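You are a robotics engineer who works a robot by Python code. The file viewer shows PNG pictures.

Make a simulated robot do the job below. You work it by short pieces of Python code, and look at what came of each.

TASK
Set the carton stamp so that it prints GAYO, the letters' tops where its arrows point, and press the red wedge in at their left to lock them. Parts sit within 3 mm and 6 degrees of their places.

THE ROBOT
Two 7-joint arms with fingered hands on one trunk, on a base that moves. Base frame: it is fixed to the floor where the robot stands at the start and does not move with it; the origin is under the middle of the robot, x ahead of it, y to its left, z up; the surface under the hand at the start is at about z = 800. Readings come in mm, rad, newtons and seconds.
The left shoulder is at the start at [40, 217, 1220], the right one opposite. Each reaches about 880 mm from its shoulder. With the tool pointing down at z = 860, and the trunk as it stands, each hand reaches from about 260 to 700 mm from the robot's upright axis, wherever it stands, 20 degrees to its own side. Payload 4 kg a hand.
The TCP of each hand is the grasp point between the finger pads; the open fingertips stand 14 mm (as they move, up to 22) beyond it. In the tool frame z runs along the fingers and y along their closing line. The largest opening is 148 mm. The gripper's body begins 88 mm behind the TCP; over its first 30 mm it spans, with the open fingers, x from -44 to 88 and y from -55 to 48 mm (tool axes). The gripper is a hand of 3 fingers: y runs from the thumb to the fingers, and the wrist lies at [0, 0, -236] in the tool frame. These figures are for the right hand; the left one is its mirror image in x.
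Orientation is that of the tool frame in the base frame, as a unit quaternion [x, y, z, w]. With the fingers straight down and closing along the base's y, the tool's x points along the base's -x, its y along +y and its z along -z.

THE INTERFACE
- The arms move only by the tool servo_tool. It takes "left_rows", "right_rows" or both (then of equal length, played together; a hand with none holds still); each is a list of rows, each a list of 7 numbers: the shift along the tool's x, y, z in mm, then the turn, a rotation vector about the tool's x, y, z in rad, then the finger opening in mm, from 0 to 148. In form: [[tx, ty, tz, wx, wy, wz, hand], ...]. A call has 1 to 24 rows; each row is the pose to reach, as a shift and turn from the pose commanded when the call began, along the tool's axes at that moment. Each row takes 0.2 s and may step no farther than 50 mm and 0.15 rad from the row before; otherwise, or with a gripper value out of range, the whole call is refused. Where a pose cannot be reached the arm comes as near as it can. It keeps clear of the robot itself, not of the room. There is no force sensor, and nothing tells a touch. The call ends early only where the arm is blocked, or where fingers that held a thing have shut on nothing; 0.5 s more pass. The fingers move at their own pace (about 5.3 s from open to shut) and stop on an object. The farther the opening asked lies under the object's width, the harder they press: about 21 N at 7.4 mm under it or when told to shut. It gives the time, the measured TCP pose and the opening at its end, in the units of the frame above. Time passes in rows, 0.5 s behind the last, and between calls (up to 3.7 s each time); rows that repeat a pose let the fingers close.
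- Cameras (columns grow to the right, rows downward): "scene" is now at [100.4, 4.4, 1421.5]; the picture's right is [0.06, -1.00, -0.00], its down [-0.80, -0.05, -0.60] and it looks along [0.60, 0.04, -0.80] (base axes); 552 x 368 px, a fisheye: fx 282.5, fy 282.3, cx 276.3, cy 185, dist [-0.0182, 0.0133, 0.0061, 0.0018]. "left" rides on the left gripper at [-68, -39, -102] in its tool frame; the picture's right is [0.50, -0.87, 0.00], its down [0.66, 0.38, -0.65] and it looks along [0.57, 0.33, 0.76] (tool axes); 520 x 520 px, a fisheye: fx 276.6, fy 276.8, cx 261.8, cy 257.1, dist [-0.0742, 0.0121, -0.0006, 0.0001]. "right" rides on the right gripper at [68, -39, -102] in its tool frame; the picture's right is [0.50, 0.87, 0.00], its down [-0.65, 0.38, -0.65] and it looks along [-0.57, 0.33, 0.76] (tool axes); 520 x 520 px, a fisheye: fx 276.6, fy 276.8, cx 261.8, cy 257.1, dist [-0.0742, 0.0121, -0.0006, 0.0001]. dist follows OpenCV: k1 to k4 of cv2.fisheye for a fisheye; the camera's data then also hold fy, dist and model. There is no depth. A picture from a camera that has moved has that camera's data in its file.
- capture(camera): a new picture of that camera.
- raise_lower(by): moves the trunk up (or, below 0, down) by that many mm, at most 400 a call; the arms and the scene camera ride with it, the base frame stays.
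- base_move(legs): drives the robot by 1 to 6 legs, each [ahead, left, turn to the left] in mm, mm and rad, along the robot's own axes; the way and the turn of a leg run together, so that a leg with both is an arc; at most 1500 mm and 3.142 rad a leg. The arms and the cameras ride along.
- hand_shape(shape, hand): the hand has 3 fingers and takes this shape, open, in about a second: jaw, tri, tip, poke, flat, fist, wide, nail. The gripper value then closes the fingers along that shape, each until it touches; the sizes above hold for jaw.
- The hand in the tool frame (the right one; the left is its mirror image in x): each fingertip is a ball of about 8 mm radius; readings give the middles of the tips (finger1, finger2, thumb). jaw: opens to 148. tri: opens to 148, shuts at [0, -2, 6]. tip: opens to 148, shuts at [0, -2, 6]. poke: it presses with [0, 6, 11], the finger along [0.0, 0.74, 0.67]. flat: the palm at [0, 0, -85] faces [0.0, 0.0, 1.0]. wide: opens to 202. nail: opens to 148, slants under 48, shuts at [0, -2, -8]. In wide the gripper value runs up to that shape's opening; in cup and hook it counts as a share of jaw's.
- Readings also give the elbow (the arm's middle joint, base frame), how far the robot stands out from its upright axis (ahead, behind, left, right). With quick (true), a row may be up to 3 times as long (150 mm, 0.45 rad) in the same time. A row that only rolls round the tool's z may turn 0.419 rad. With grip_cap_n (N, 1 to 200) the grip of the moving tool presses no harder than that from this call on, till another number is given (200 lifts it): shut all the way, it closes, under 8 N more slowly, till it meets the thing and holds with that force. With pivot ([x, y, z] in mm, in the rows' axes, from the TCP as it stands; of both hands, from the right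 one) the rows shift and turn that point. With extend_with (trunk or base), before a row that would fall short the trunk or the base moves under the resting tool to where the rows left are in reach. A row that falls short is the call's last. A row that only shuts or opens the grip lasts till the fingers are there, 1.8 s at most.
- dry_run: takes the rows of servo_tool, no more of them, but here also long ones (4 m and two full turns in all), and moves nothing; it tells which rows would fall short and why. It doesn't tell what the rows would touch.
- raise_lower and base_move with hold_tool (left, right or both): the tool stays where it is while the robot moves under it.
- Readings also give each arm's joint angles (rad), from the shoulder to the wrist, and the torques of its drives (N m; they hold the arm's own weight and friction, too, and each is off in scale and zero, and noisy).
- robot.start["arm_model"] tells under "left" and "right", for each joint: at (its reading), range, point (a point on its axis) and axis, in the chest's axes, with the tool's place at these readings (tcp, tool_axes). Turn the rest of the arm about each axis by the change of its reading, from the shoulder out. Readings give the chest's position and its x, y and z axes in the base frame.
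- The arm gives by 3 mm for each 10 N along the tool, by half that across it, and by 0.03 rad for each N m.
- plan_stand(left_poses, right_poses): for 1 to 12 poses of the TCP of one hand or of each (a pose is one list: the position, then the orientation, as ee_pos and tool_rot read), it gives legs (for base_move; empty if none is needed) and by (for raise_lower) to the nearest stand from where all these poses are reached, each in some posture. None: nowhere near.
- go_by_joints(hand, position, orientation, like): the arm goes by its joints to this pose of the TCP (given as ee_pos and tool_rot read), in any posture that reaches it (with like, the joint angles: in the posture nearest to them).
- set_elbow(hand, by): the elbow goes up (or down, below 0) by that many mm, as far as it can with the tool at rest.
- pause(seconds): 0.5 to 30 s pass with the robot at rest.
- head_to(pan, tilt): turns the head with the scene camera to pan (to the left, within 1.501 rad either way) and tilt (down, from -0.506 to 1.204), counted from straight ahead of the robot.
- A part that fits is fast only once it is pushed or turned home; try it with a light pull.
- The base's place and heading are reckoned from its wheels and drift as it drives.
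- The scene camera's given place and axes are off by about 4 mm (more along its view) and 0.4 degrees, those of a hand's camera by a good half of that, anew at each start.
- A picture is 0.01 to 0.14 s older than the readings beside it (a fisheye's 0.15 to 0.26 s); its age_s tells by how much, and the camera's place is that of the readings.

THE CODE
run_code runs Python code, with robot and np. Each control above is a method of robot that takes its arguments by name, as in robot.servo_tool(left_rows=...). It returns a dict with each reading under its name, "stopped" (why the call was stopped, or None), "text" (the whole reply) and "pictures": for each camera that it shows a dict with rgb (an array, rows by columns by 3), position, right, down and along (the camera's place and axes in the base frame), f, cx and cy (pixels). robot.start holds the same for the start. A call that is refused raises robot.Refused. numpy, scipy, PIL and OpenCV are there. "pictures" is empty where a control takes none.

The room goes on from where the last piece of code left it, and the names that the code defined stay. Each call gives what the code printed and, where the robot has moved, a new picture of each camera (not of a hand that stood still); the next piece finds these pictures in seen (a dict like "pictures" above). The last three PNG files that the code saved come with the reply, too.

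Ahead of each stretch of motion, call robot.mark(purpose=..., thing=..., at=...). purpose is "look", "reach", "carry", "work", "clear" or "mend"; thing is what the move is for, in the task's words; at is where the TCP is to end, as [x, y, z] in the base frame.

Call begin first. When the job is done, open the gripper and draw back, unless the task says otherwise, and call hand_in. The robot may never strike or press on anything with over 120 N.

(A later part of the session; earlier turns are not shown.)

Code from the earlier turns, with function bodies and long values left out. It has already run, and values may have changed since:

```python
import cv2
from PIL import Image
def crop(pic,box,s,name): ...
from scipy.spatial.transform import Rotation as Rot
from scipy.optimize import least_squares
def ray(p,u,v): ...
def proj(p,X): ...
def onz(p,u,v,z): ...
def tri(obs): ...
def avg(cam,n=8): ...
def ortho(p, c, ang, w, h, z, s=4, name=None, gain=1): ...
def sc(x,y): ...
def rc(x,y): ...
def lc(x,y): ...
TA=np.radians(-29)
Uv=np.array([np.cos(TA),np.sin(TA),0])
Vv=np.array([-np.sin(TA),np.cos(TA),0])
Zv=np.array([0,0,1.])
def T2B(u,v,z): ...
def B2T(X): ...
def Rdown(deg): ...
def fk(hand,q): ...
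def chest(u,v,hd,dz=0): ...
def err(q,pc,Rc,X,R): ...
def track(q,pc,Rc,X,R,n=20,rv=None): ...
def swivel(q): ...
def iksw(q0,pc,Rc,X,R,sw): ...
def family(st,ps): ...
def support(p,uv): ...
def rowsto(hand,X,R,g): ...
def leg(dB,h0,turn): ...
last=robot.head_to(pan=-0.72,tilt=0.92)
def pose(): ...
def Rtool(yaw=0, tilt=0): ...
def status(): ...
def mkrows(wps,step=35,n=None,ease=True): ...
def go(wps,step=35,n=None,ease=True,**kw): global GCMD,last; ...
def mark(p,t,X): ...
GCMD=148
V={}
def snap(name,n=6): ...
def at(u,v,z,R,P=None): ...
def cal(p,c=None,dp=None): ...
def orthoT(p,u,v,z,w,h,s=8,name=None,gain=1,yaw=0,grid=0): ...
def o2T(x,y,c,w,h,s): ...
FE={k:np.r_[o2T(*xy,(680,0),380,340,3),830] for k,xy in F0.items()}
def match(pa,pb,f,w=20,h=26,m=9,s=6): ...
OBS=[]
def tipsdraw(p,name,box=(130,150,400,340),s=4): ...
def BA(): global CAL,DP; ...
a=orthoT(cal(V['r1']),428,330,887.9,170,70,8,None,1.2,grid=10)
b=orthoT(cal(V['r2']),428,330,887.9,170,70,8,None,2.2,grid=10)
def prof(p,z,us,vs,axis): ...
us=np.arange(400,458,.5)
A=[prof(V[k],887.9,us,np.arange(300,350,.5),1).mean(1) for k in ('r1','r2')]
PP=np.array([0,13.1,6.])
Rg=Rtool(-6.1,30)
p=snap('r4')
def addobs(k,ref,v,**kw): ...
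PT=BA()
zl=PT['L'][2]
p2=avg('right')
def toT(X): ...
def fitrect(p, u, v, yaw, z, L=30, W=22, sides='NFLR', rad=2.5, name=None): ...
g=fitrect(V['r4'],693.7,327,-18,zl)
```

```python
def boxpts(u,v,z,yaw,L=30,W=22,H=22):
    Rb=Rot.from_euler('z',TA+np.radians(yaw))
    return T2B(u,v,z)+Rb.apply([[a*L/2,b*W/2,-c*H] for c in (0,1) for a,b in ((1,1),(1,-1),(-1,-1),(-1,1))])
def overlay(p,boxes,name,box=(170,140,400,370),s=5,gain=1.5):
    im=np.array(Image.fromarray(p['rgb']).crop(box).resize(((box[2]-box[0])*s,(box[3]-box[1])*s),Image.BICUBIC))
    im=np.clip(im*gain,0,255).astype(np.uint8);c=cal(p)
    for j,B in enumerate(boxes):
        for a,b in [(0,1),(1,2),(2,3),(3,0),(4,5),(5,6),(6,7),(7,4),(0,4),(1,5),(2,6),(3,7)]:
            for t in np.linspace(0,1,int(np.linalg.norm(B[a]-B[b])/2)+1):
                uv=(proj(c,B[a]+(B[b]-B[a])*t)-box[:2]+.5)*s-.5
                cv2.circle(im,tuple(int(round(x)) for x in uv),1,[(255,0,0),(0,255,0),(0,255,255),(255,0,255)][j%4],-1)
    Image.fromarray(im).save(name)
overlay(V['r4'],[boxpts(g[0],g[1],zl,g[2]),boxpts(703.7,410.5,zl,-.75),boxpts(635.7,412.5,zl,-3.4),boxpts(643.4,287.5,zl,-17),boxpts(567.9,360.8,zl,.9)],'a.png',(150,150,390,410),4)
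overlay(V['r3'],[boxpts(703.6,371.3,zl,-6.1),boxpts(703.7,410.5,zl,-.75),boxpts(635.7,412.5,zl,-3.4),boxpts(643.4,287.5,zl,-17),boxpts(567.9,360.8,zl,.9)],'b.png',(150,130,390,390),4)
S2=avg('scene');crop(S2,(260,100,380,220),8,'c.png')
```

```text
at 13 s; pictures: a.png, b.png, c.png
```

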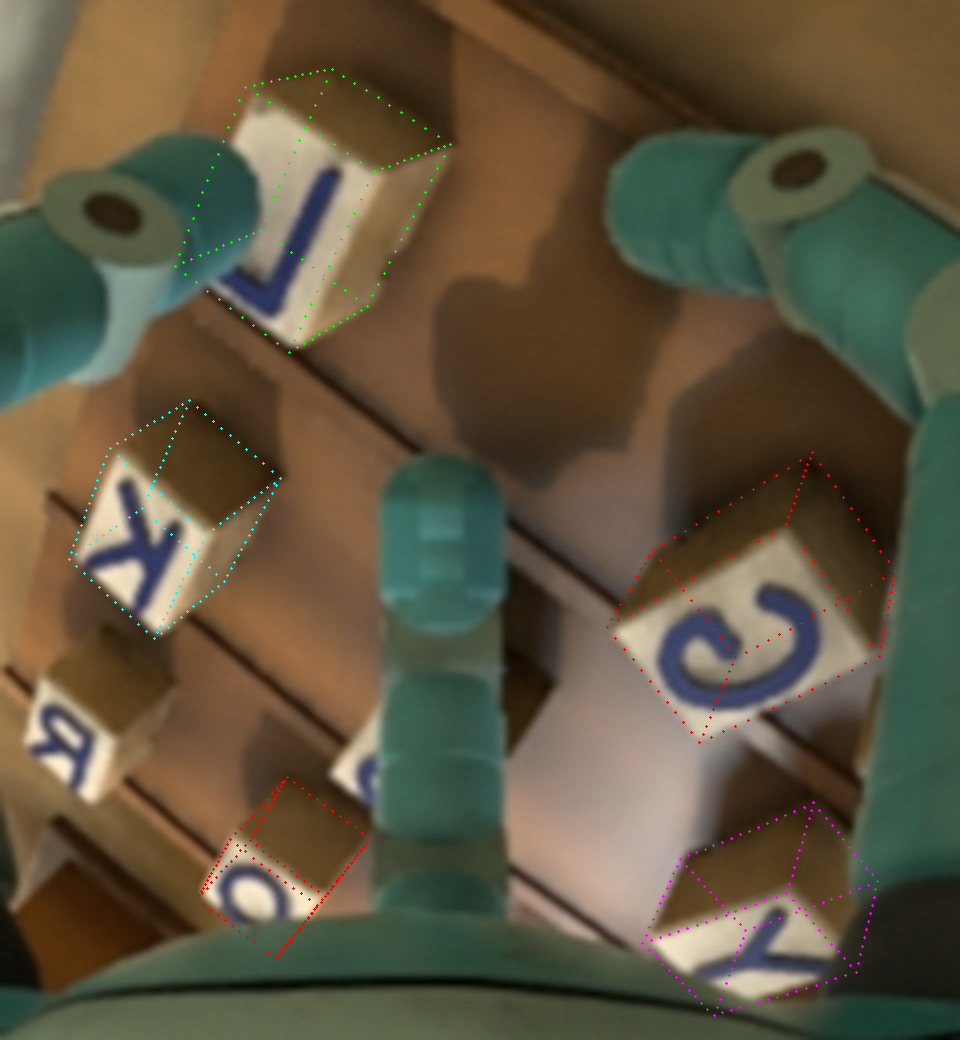

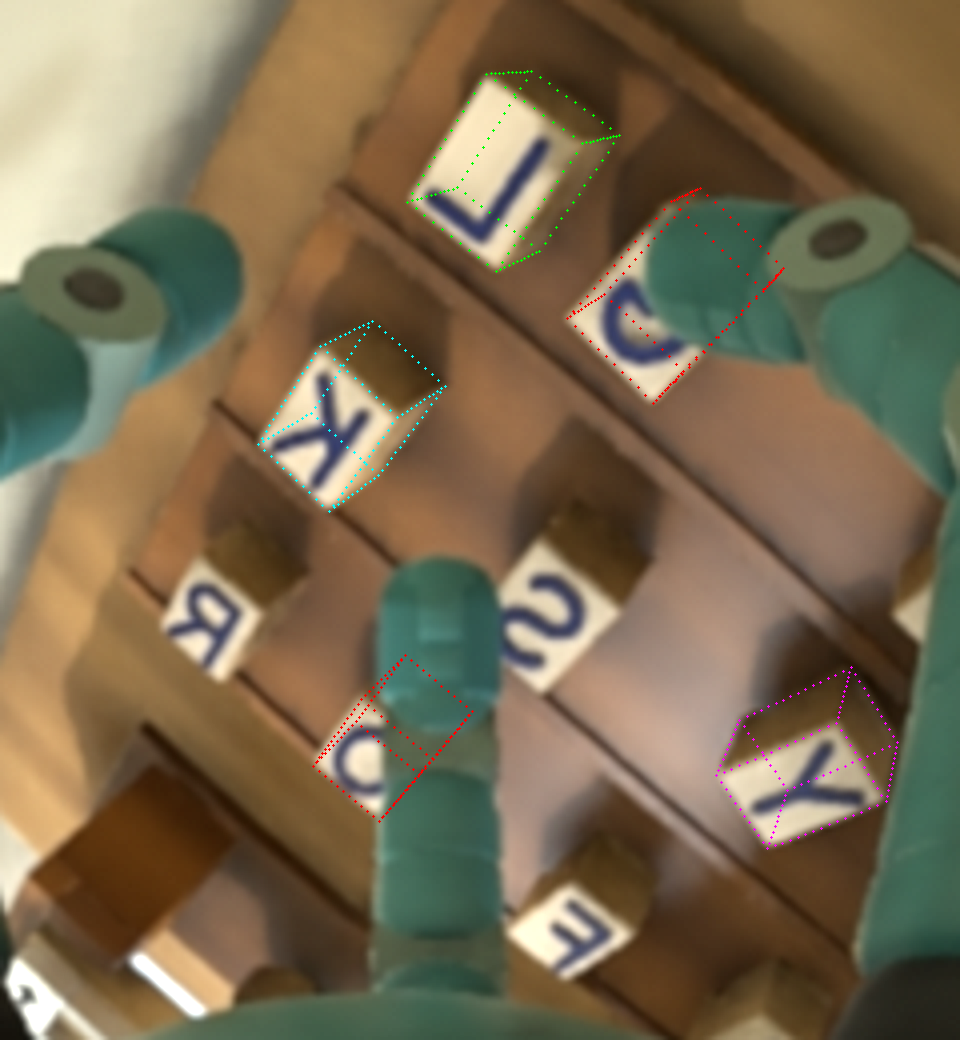

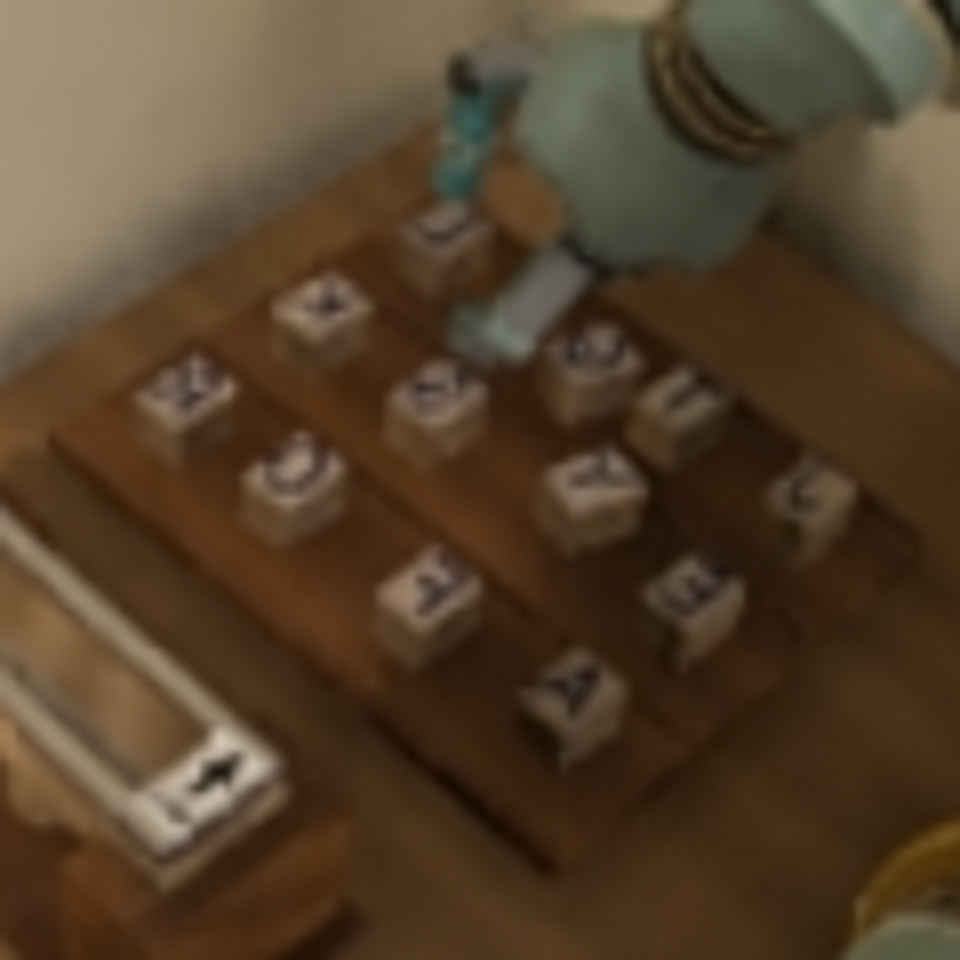

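```python
Rg=Rtool(-18.8,25)
mark('mend','letter G',at(693.2,327.5,826.5,Rg))
go([(at(696,345,836,Rtool(-15,27)),Rtool(-15,27),50),(at(693.2,327.5,826.5,Rg),Rg,50)],step=12)
p=snap('r5');overlay(p,[boxpts(g[0],g[1],zl,g[2])],'a.png');orthoT(cal(p),690,335,zl,110,100,9,'b.png',1.4,grid=10)
print(B2T(p['X']+p['R'].apply(PP)),B2T(cal(p)['position']))
fitrect(p,*g,zl,sides='NLR')
```

```text
t 14.3 stopped None tcp [695.9 335.3 837.5] yaw -18.7 pitch -0.1 tilt 25.1 gap 48.8 [[28.9, 16.5, 5.8], [-29.1, 15.8, 5.8], [0.0, -32.5, 5.2]]
  q [1.154, 1.531, -1.705, 1.777, -2.3, 0.812, 0.625] tau [3.91, 7.75, 6.19, 3.35, -0.06, -0.3, -0.2] elbow [ 695.2    2.8 1201.2] chest [71.8, -105.7, 1220.0]
[692.9 326.5 826.5] [760.9 305.3 948.4]
rect [692.61 325.27 -19.16] {'N': -0.01, 'L': -0.27, 'R': -0.19}
at 14 s; pictures: scene, right, a.png, b.png
```

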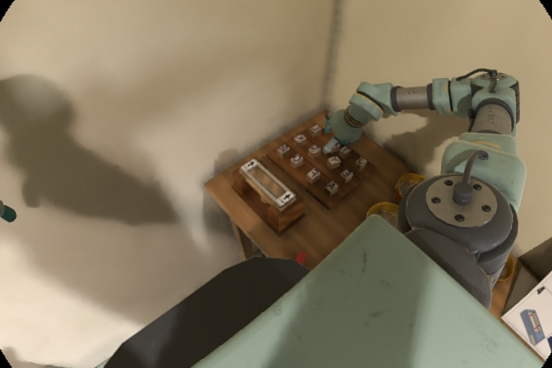

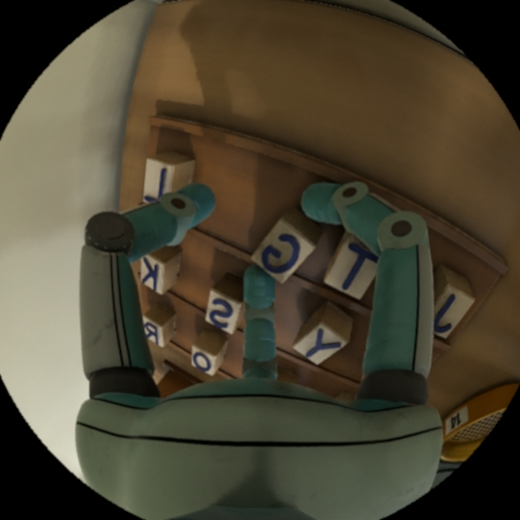

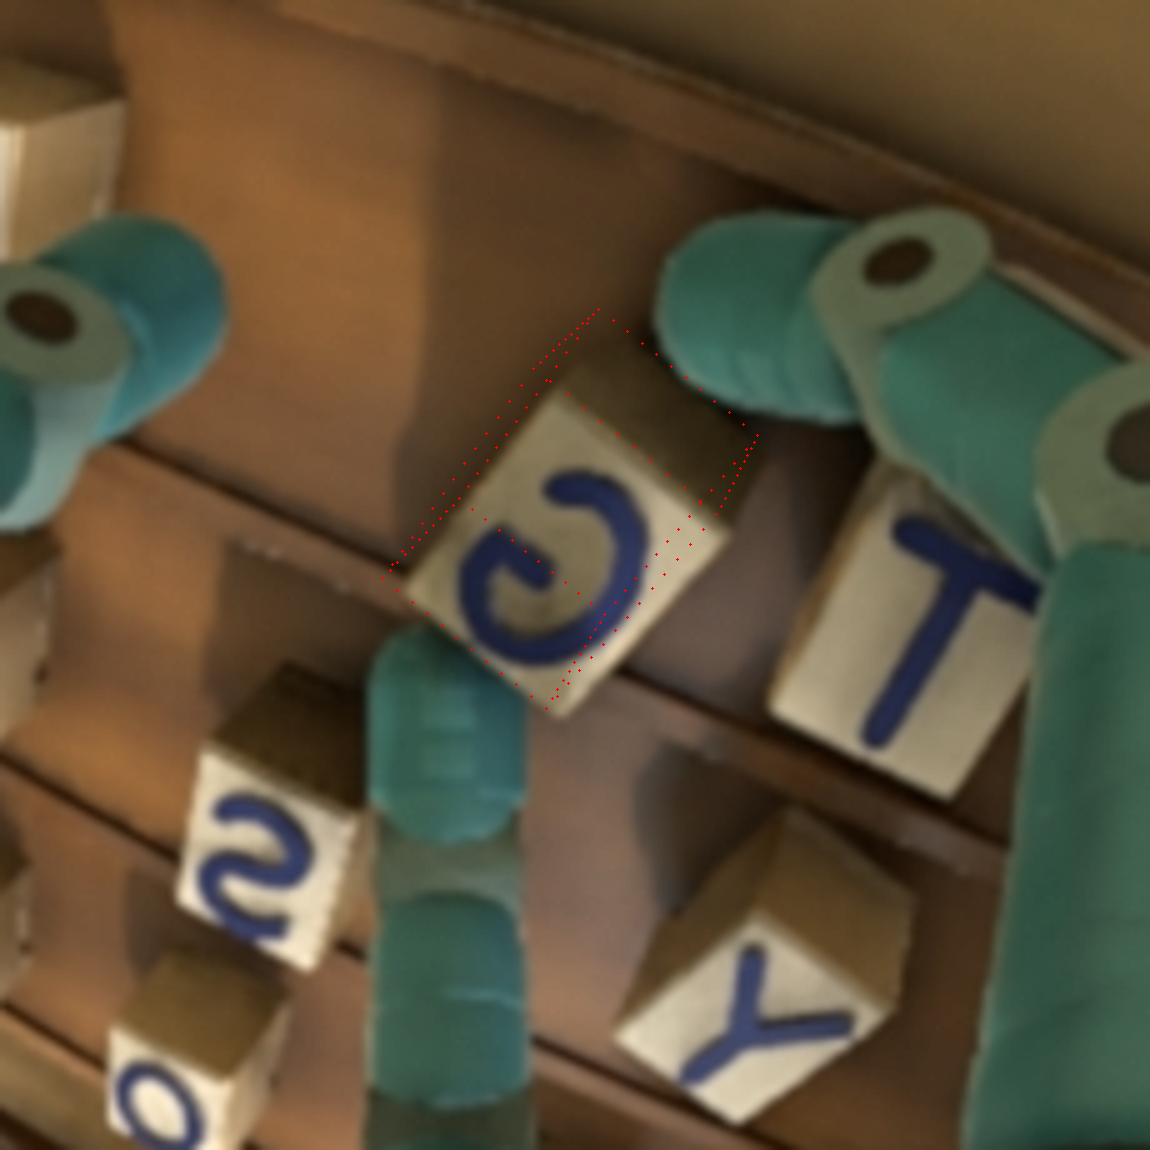

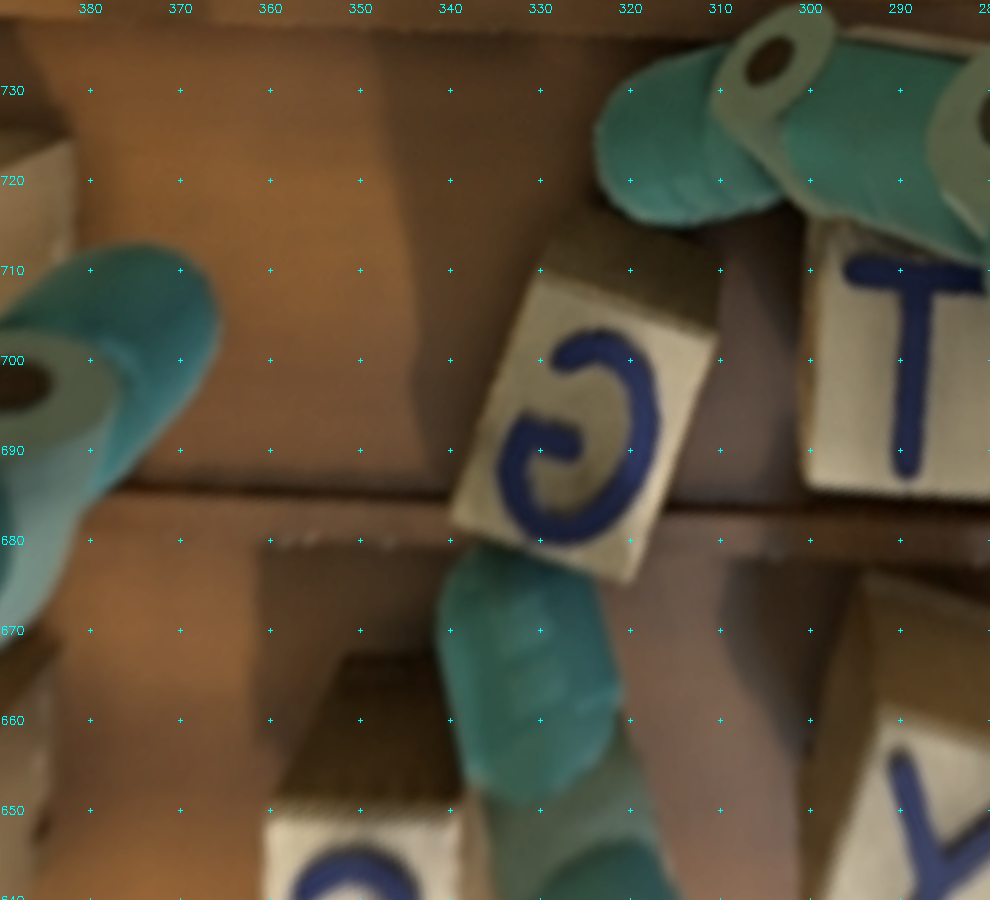

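```python
def rel(dT,g,n=1,**kw):
    # straight shift (table axes) from the commanded pose
    global last,GCMD
    X,R=pose();d=R.inv().apply(T2B(*dT))
    rows=[list(d*(i+1)/n)+[0,0,0,g] for i in range(n)]
    last=robot.servo_tool(right_rows=[[float(x) for x in r] for r in rows],**kw);GCMD=g;status()
mark('reach','letter G',pose()[0])
rel((-.5,-1.6,0),29,4,grip_cap_n=10)
p=snap('r6');tipsdraw(p,'a.png');orthoT(cal(p),690,335,zl,110,100,9,'b.png',1.4,grid=10)
print(B2T(p['X']+p['R'].apply(PP)))
g6=fitrect(p,692.6,325.3,-19,zl)
```

```text
t 16.2 stopped None tcp [696.5 334.3 836.5] yaw -18.9 pitch -0.1 tilt 25.0 gap 28.9 [[20.2, 11.5, 6.8], [-21.5, 13.2, 6.8], [0.6, -22.3, 5.8]]
  q [1.152, 1.532, -1.705, 1.782, -2.304, 0.81, 0.628] tau [3.85, 7.31, 5.85, 3.4, 0.02, -0.33, -0.23] elbow [ 695.2    2.8 1201.2] chest [71.6, -105.6, 1220.0]
[693.4 325.4 825.5]
rect [694.8  326.24 -18.19] {'N': -0.07, 'F': -1.05, 'L': -0.12, 'R': -0.12}
at 16 s; pictures: scene, right, a.png, b.png
```

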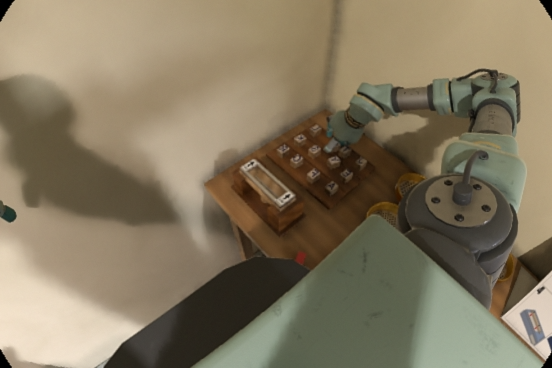

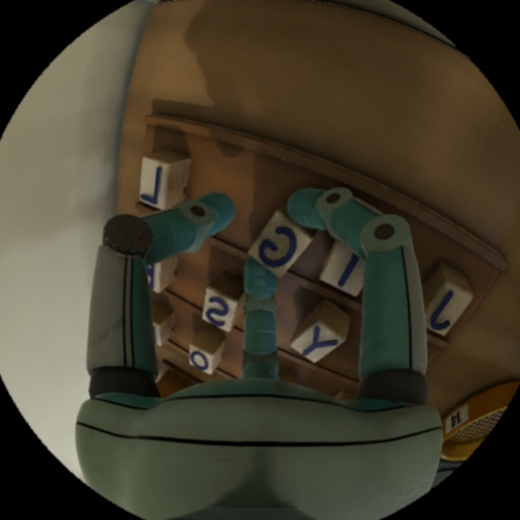

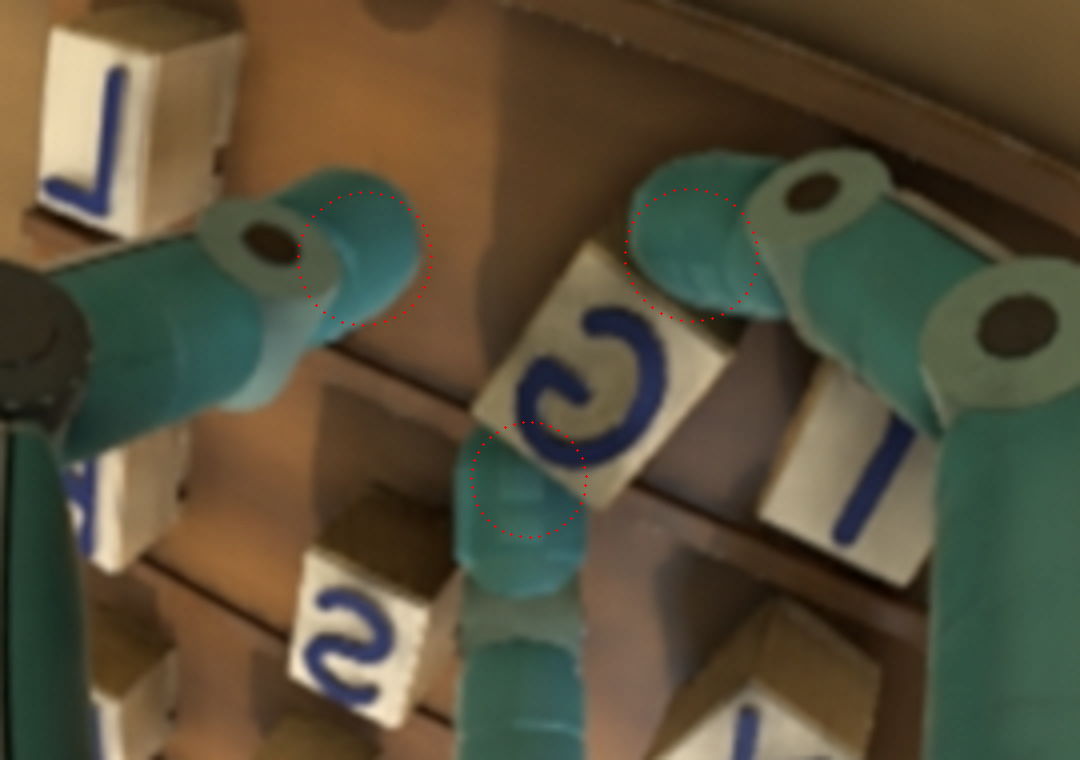

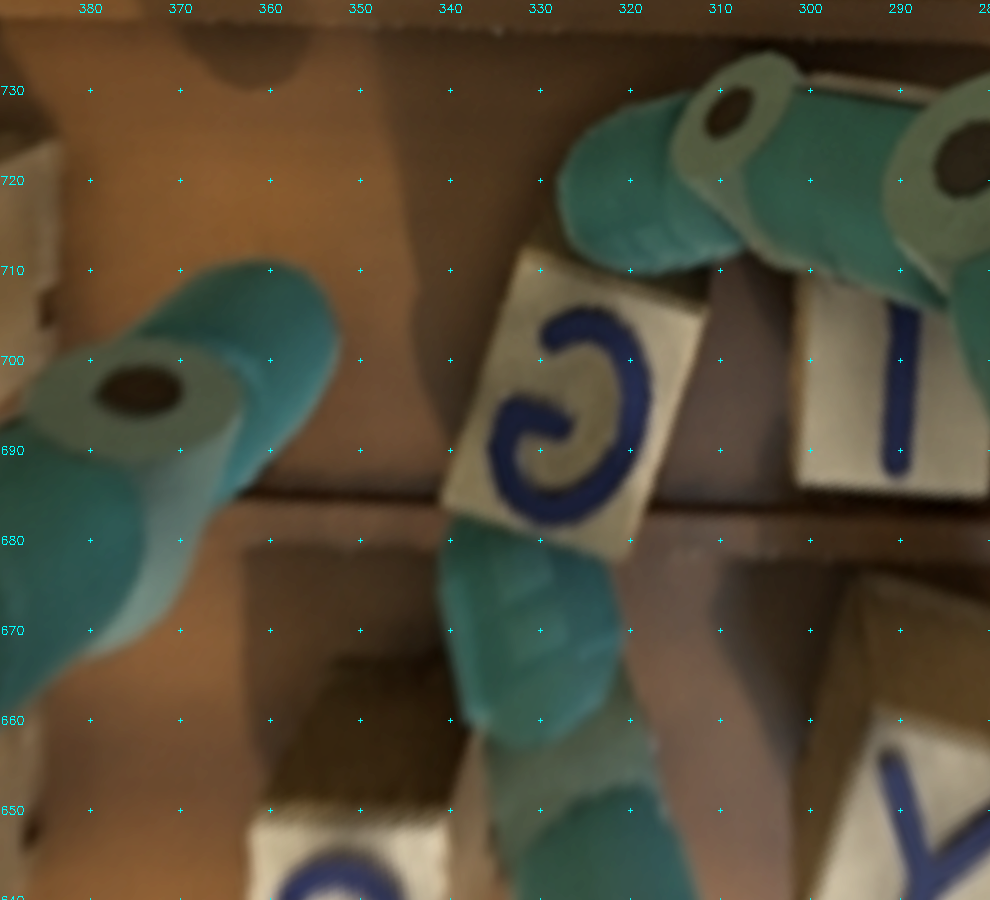

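```python
X,R=pose();up=R.inv().apply(Zv)
mark('carry','letter G',X+Zv*35)
rows=[[float(x) for x in list(up*h)+[0,0,0,23]] for h in (0,0,3,10,22,35)]
last=robot.servo_tool(right_rows=rows);GCMD=23;status()
p=snap('r7');tipsdraw(p,'a.png')
dz=p['X'][2]-V['r6']['X'][2]
orthoT(cal(p),690,335,zl+dz,110,100,9,'b.png',1.4,grid=10)
print(B2T(p['X']+p['R'].apply(PP)))
g7=fitrect(p,*g6,zl+dz)
```

```text
t 18.6 stopped None tcp [695.2 334.8 871.4] yaw -18.9 pitch -0.2 tilt 25.1 gap 28.3 [[18.8, 4.4, 5.0], [-20.9, 6.2, 5.2], [0.2, -11.3, 1.5]]
  q [1.194, 1.58, -1.648, 1.834, -2.271, 0.916, 0.538] tau [4.12, 6.69, 6.78, 2.76, 0.01, -0.42, -0.28] elbow [ 697.1  -11.8 1206.4] chest [71.7, -105.6, 1220.0]
[692.2 326.  860.4]
rect [695.03 326.2  -13.34] {'N': -0.09, 'F': -0.11, 'L': -0.13, 'R': -0.37}
at 19 s; pictures: scene, right, a.png, b.png
```

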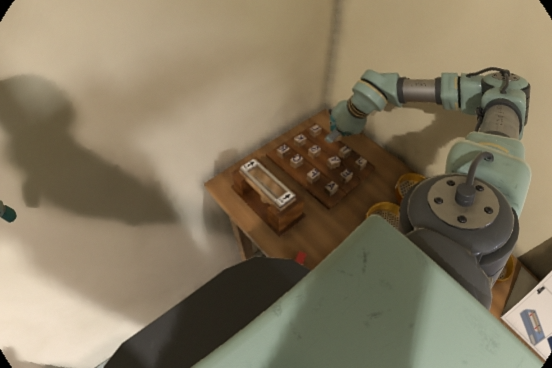

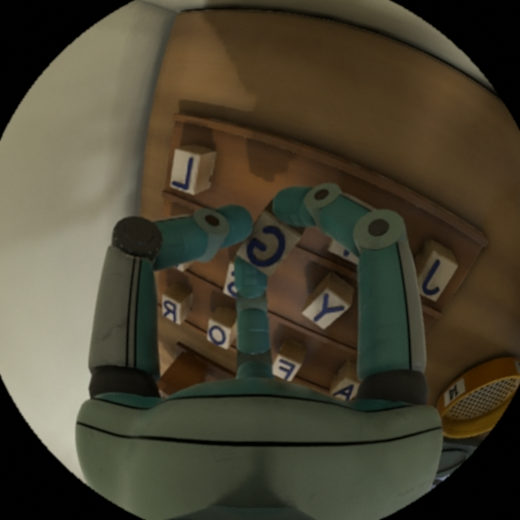

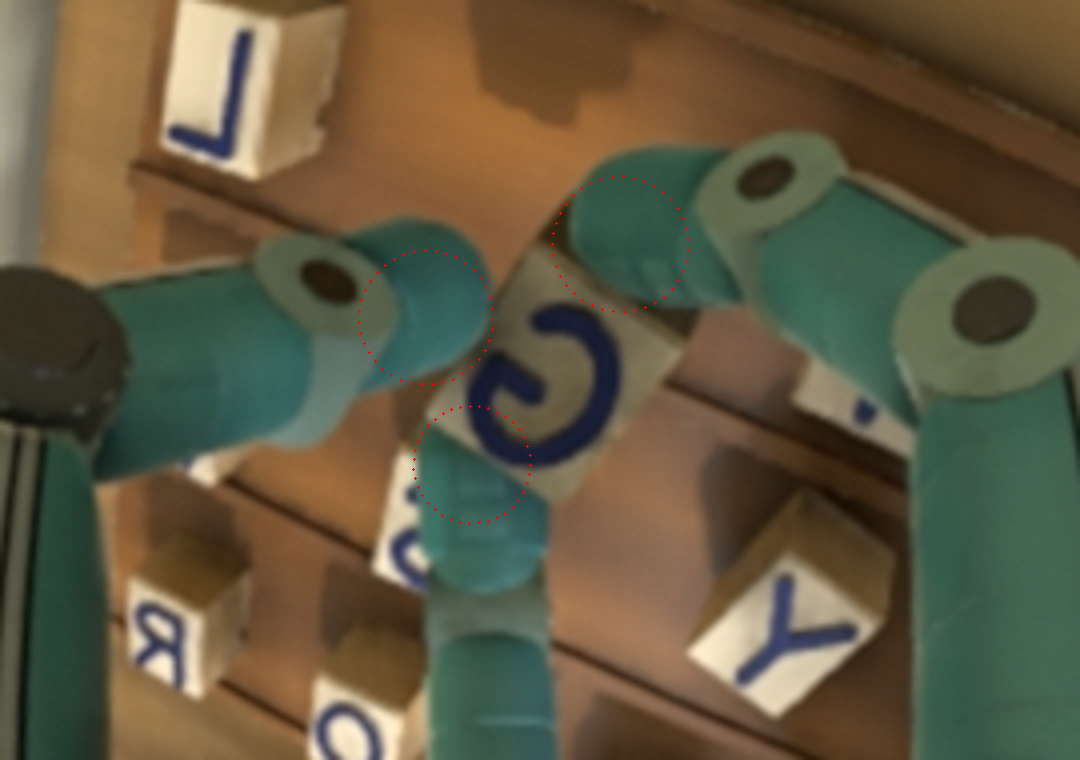

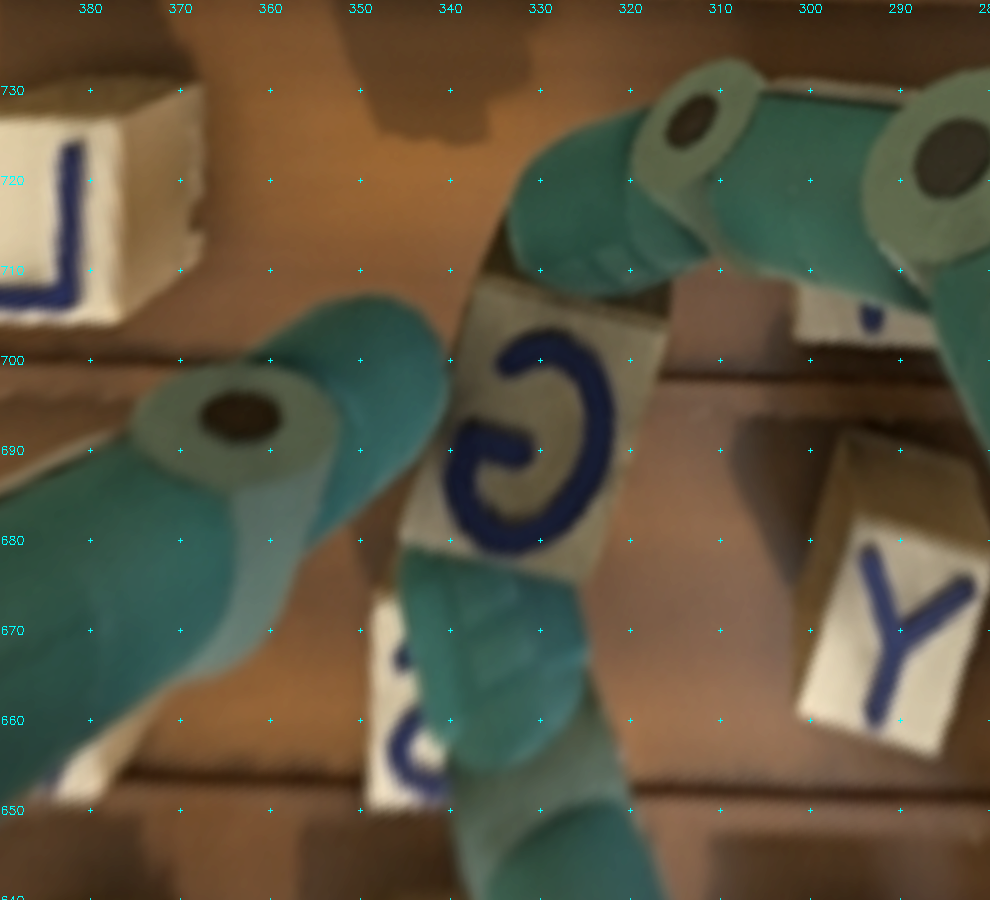

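```python
for k,ref,v in [('S','r3','r5'),('Y','r3','r5'),('O','r2','r5'),('S','r3','r6'),('Y','r3','r6'),('O','r2','r6'),('L','r3','r6'),('L','r3','r7'),('Y','r3','r7'),('O','r2','r7'),('R','r2','r7')]:
    addobs(k,ref,v,m=4)
PT=BA();zl=PT['L'][2]
for v in ('r5','r6','r7'): fitrect(V[v],643.4,287.5,-17,zl)
g5=fitrect(V['r5'],692.6,325.3,-19,zl)
p=V['r7'];im=p['rgb'][180:300,215:335].astype(float)
im=np.clip((im/130)**0.6*255,0,255).astype(np.uint8);Image.fromarray(im).resize((1080,1080),Image.BICUBIC).save('a.png')
orthoT(cal(V['r5']),g5[0],g5[1],zl,40,50,20,'b.png',1.6,yaw=g5[2]);
```

```text
S r5 0.85 [ 0.7 -2.2  0. ]
Y r5 0.98 [ 0.  -1.2  0. ]
O r5 0.93 [ 0.  -0.7  0. ]
S r6 0.86 [ 0.  -0.7  0. ]
Y r6 0.98 [-0.2 -0.2  0. ]
O r6 0.92 [-1.   0.7  0. ]
L r6 0.96 [-0.3  0.   0. ]
L r7 0.97 [-1.5  0.5  0. ]
Y r7 0.97 [-1.5 -0.3  0. ]
O r7 0.93 [-2.7  0.7  0. ]
R r7 0.85 [-2.3  1.   0. ]
cost 10.688790047658808 132 CAL [ 1.7447  0.4703 -3.3775  0.0001  0.0023 -0.0023] sd [0.5771 1.4959 1.6741 0.0021 0.0025 0.0028]
r1 [-0.0282 -0.0132 -0.0143 -0.0002  0.0003 -0.0004]
r2 [ 0.0312  0.1704  0.0619  0.0007 -0.0001 -0.0002]
r3 [-0.2369 -0.2179 -0.1208 -0.0009  0.0001  0.0012]
r4 [-0.2709  0.049   0.3321  0.0006  0.0009  0.0004]
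r5 [ 0.2576  0.5728  0.1797  0.0013 -0.0002 -0.0004]
r6 [-0.0907 -0.0806 -0.0257 -0.0003  0.0001  0.0003]
r7 [ 0.4433 -0.3199 -0.5579 -0.0012 -0.0009 -0.0005]
A [569.  234.6 831.1] [1.  0.9 2.1]
F [565.6 297.  831.1] [0.8 0.8 2.1]
K [636.2 412.2 831.1] [0.8 1.1 2.1]
L [704.1 410.  831.1] [0.8 1.3 2.1]
O [569.4 363.6 831.1] [0.8 0.8 2.1]
R [568.1 416.6 831.1] [0.7 0.9 2.1]
S [634.7 351.7 831.1] [0.8 1.  2.1]
Y [643.  287.9 831.1] [0.8 0.9 2.1]
aL [429.9 392.3 887.1] [0.7 0.6 2.2]
aR [426.6 262.6 887.1] [0.8 0.6 2.2]
rect [643.23 287.01 -17.28] {'N': -0.96, 'F': -0.14, 'L': -0.79, 'R': -0.22}
rect [643.86 287.33 -18.87] {'N': -0.17, 'F': -0.79, 'L': -0.33, 'R': -0.55}
rect [642.35 287.25 -17.45] {'N': -0.26, 'F': -0.38, 'L': -0.43, 'R': -0.41}
rect [692.64 325.48 -19.33] {'N': -0.12, 'F': -0.58, 'L': -0.28, 'R': -0.22}
at 19 s; pictures: a.png, b.png
```

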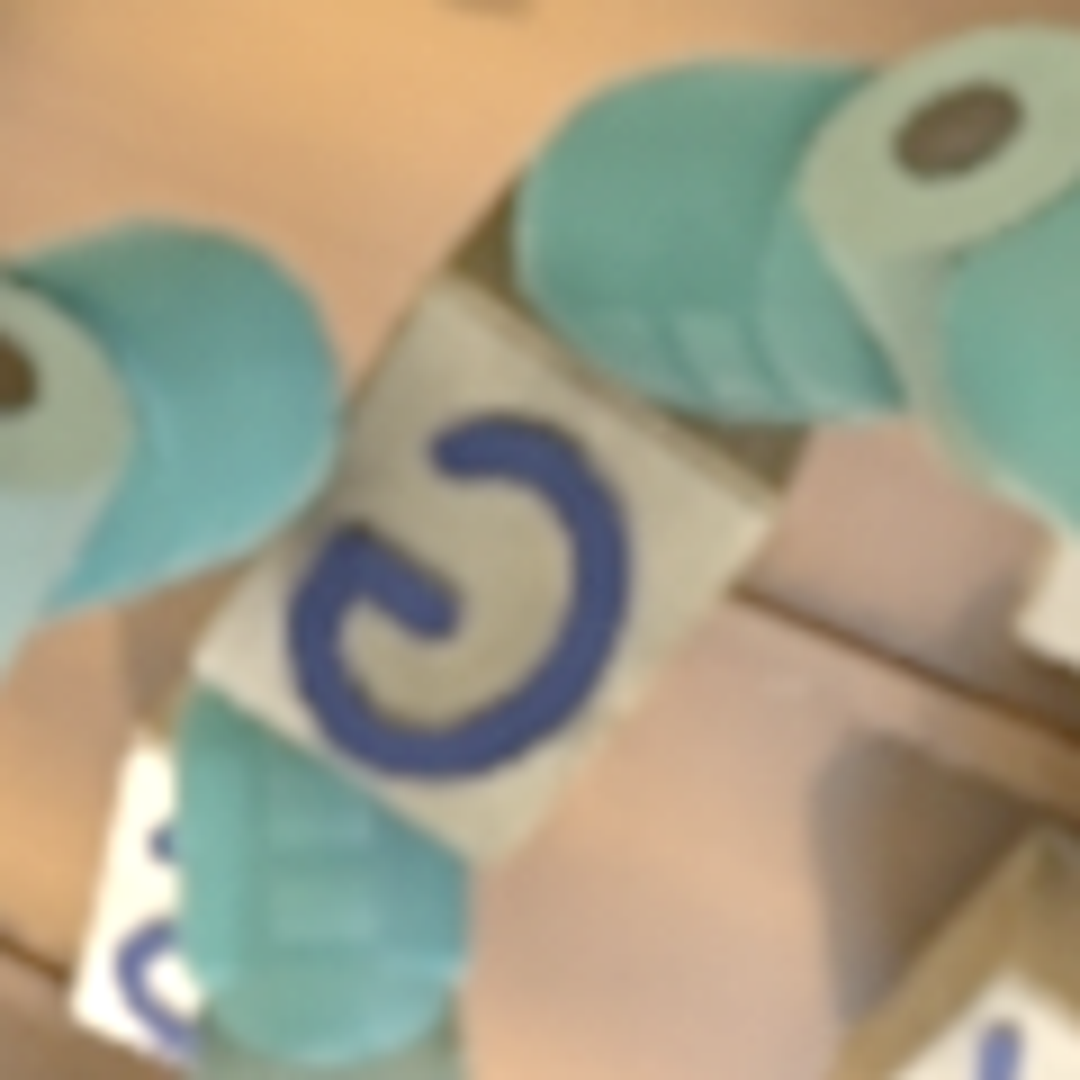

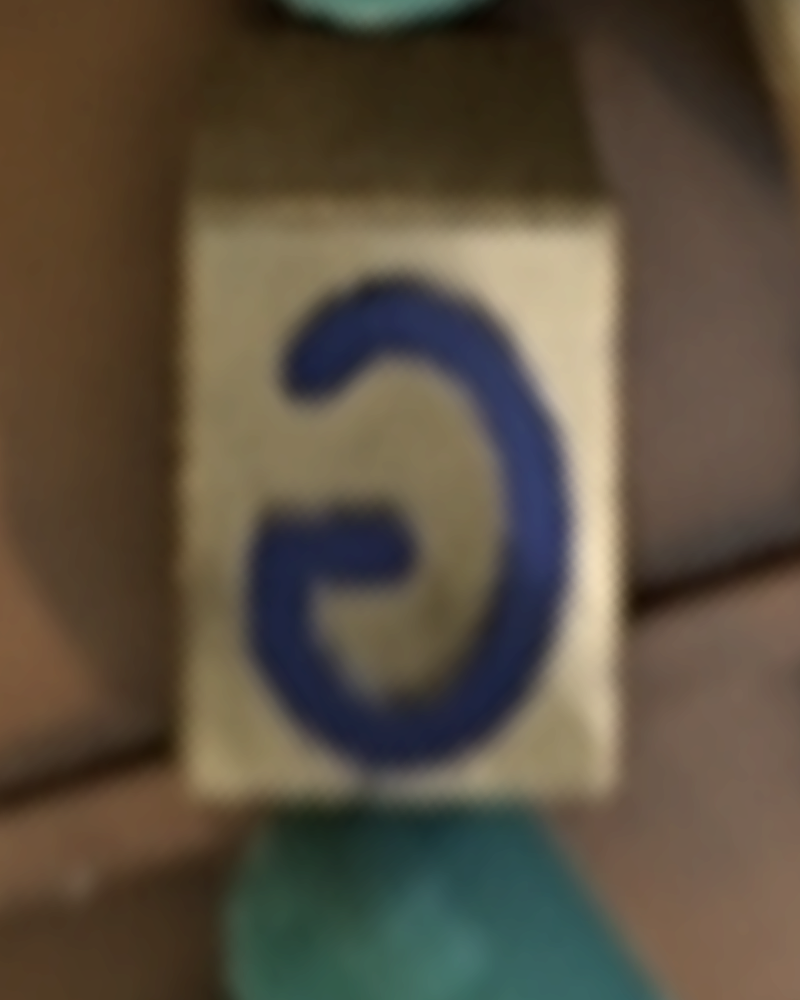

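```python
ZF=829.3
def bp(x,L=29.7,W=21.7,H=20.5):
    Rb=Rot.from_euler('z',TA)*Rot.from_euler('ZYX',np.radians(x[3:6]))
    return T2B(*x[:3])+Rb.apply([[a*L/2,b*W/2,-c*H] for c in (0,1) for a,b in ((1,1),(1,-1),(-1,-1),(-1,1))])
# corners: 0 far-left,1 far-right,2 near-right,3 near-left; +4 bottom
def fitbox(p,x0,edges,corners=None,prior=None,rad=2.5,**kw):
    c=cal(p);img=(p['rgb'].astype(np.float32)/255)**1.3;x=np.array(x0,float);x0=x.copy()
    pr=np.array(prior if prior is not None else [20,20,5,20,10,20.])
    if corners:
        x=least_squares(lambda x:np.r_[np.concatenate([(proj(c,bp(x,**kw)[k])-uv)/.5 for k,uv in corners.items()]),(x-x0)/pr],x).x
    for it in range(3):
        B=bp(x,**kw);E=[]
        for a,b,t0,t1 in edges:
            ln=np.linalg.norm(proj(c,B[a])-proj(c,B[b]))*(t1-t0)
            for t in np.linspace(t0,t1,max(3,int(ln/1.5))):
                q=proj(c,B[a]+(B[b]-B[a])*t);d=proj(c,B[a]+(B[b]-B[a])*(t+.01))-q;d/=np.linalg.norm(d);n=np.array([-d[1],d[0]])
                s=np.arange(-rad,rad+.01,.1);m=(q+s[:,None]*n).astype(np.float32)
                f=lambda m:cv2.remap(img,m[None,:,0],m[None,:,1],cv2.INTER_CUBIC)[0]
                g=np.linalg.norm(f((m+.7*n).astype(np.float32))-f((m-.7*n).astype(np.float32)),axis=1);i=g.argmax()
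                if 0<i<len(s)-1:E.append((a,b,t,m[i],n))
        def r(x):
            B=bp(x,**kw);return np.r_[[(proj(c,B[a]+(B[b]-B[a])*t)-m)@n/.4 for a,b,t,m,n in E],(x-x0)/pr]
        s=least_squares(r,x,loss='soft_l1');x=s.x;rad=2
    sd=np.sqrt(np.diag(np.linalg.inv(s.jac.T@s.jac)))
    print('box u,v,z,yaw,pitch,roll',x.round(1),'sd',sd.round(1),'rms',round(float(np.sqrt(np.mean(s.fun**2)))*.4,2),len(E))
    return x
TOP=[(0,1,.1,.9),(1,2,.1,.9),(2,3,.1,.9),(3,0,.1,.9)]
x5=fitbox(V['r5'],[691.7,325.8,ZF,-19.3,0,0],TOP+[(1,5,.15,.9)])
cc=lambda x,y:np.array([215+(x+.5)/9-.5,180+(y+.5)/9-.5])
ED=[(0,1,.05,.3),(0,1,.7,.95),(1,2,.08,.92),(2,3,.1,.92),(3,0,.05,.28),(3,0,.72,.95),(0,4,.15,.8),(1,5,.2,.5)]
x7=fitbox(V['r7'],[691,331,ZF+dz,-14.5,0,0],ED,{0:cc(445,268),1:cc(778,506),2:cc(487,872),3:cc(190,668)})
overlay(V['r7'],[bp(x7)],'a.png',(215,180,335,300),9,2);overlay(V['r5'],[bp(x5)],'b.png',(215,180,335,300),9,2)
for t in V['r7']['tips']: print(B2T(V['r7']['X']+V['r7']['R'].apply(t)))
```

```text
box u,v,z,yaw,pitch,roll [691.3 325.9 830.1 -19.2  -3.3   0.3] sd [0.2 0.1 0.3 0.3 0.3 0.5] rms 0.26 98
box u,v,z,yaw,pitch,roll [694.5 330.  869.6 -16.6   0.4   4.8] sd [0.2 0.1 0.4 0.3 0.4 0.6] rms 0.53 82
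[712.4 327.  865. ]
[674.3 338.4 864.1]
[699.  345.1 874.8]
at 19 s; pictures: a.png, b.png
```

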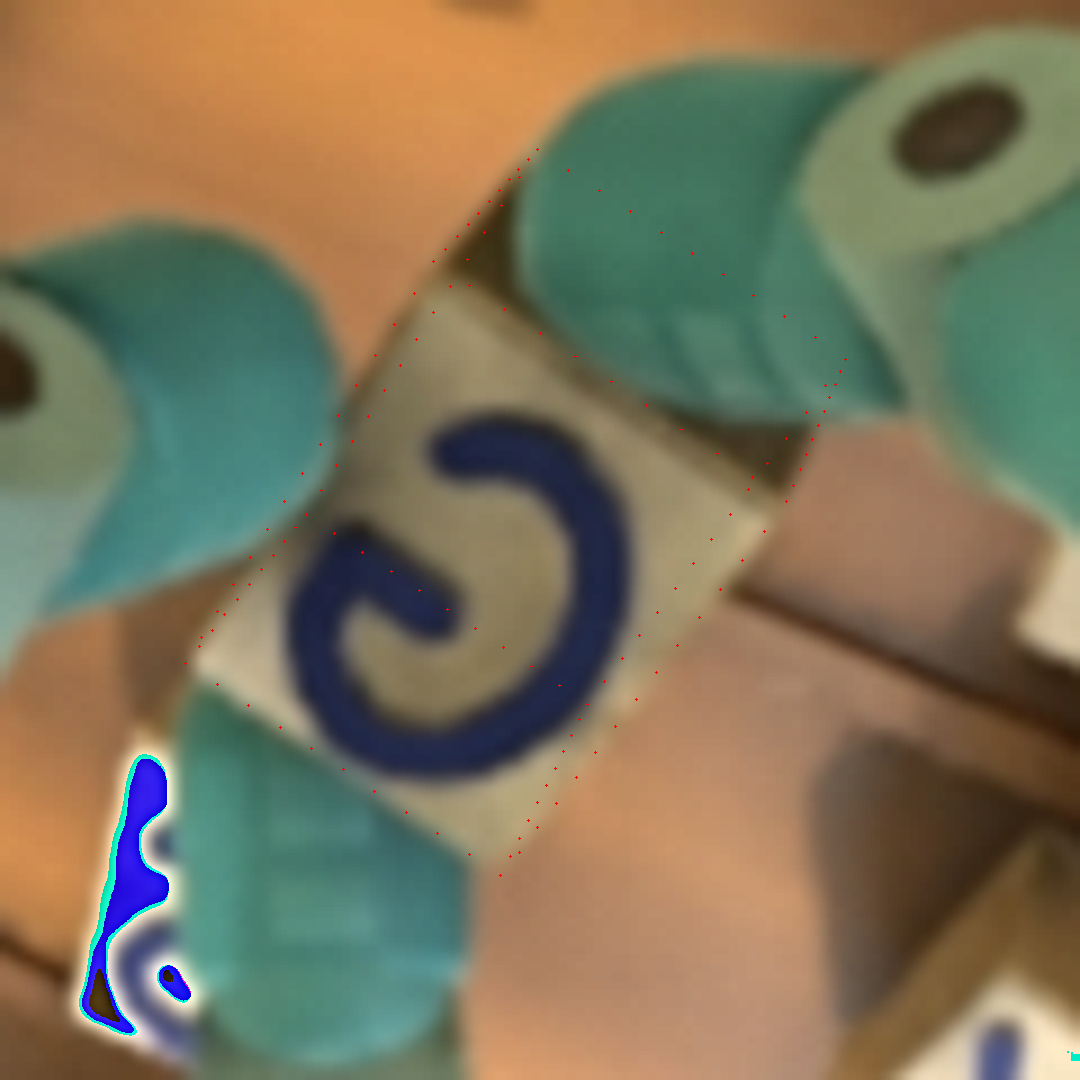

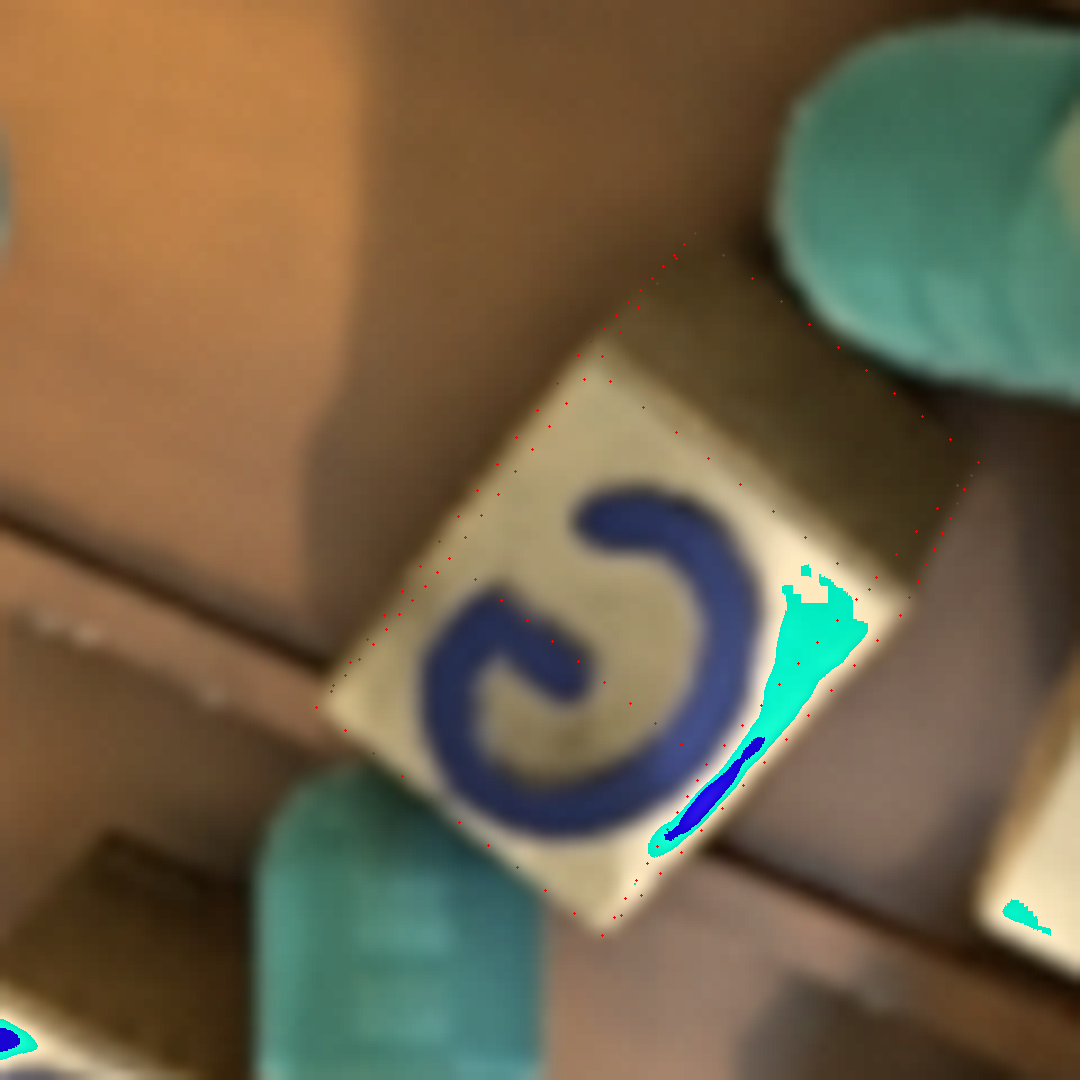

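```python
def Rbox(x): return Rot.from_euler('z',TA)*Rot.from_euler('ZYX',np.radians(x[3:6]))
def inhand(p,x): return p['R'].inv().apply(T2B(*x[:3])-p['X']),p['R'].inv()*Rbox(x)
def tcpfor(h,x):
    R=Rbox(x)*h[1].inv();return T2B(*x[:3])-R.apply(h[0]),R
def boxnow(p,h):
    return np.r_[toT(p['X']+p['R'].apply(h[0])),(Rot.from_euler('z',-TA)*p['R']*h[1]).as_euler('ZYX',degrees=True)]
CY=-1.45
cu=lambda v:427.3+0.0253*(v-330)
hG=inhand(V['r7'],[694.2,330.2,869,-16.6,0,4.0])
X,R=tcpfor(hG,[cu(287),287,917,CY,0,0])
mark('carry','letter G',X)
last=robot.raise_lower(by=80);status()
X1,_=tcpfor(hG,[cu(287)+15,288,940,CY,0,0])
go([(X1,R,23),(X,R,23)],step=30)
p=snap('r8');print(boxnow(p,hG).round(1),B2T(cal(p)['position']))
overlay(p,[bp(boxnow(p,hG))],'a.png',(190,150,360,320),6,1.3)
orthoT(cal(p),428,320,887.1,180,90,7,'b.png',1.1,grid=10);
```

```text
t 20.3 stopped None tcp [696.2 334.3 952.8] yaw -18.9 pitch -0.2 tilt 25.1 gap 27.1 [[18.8, 4.4, 5.0], [-20.9, 6.2, 5.2], [0.2, -12.2, 1.4]]
  q [1.227, 1.58, -1.681, 1.833, -2.267, 0.916, 0.534] tau [4.38, 6.77, 6.94, 3.31, -0.03, -0.3, -0.27] elbow [ 698.6  -13.5 1290. ] chest [73.0, -106.1, 1298.8]
NOT MOVED right hand would fall short: row 9, 10 (row 9: joint 5 at its end (1 is at the shoulder); short by 6.0 mm and 0.0 rad; another posture of the arm reaches the last pose; with extend_with the robot looks for a place from which the rows are in reach)
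right fingertips at the last pose, as now bent (base frame): [[529.0, 34.0, 912.0], [494.0, 55.0, 911.0], [520.0, 57.0, 920.0]]
[695.2 329.6 950.4 -16.6   0.    4. ] [ 759.9  303.4 1062.2]
at 20 s; pictures: scene, right, left, a.png, b.png
```

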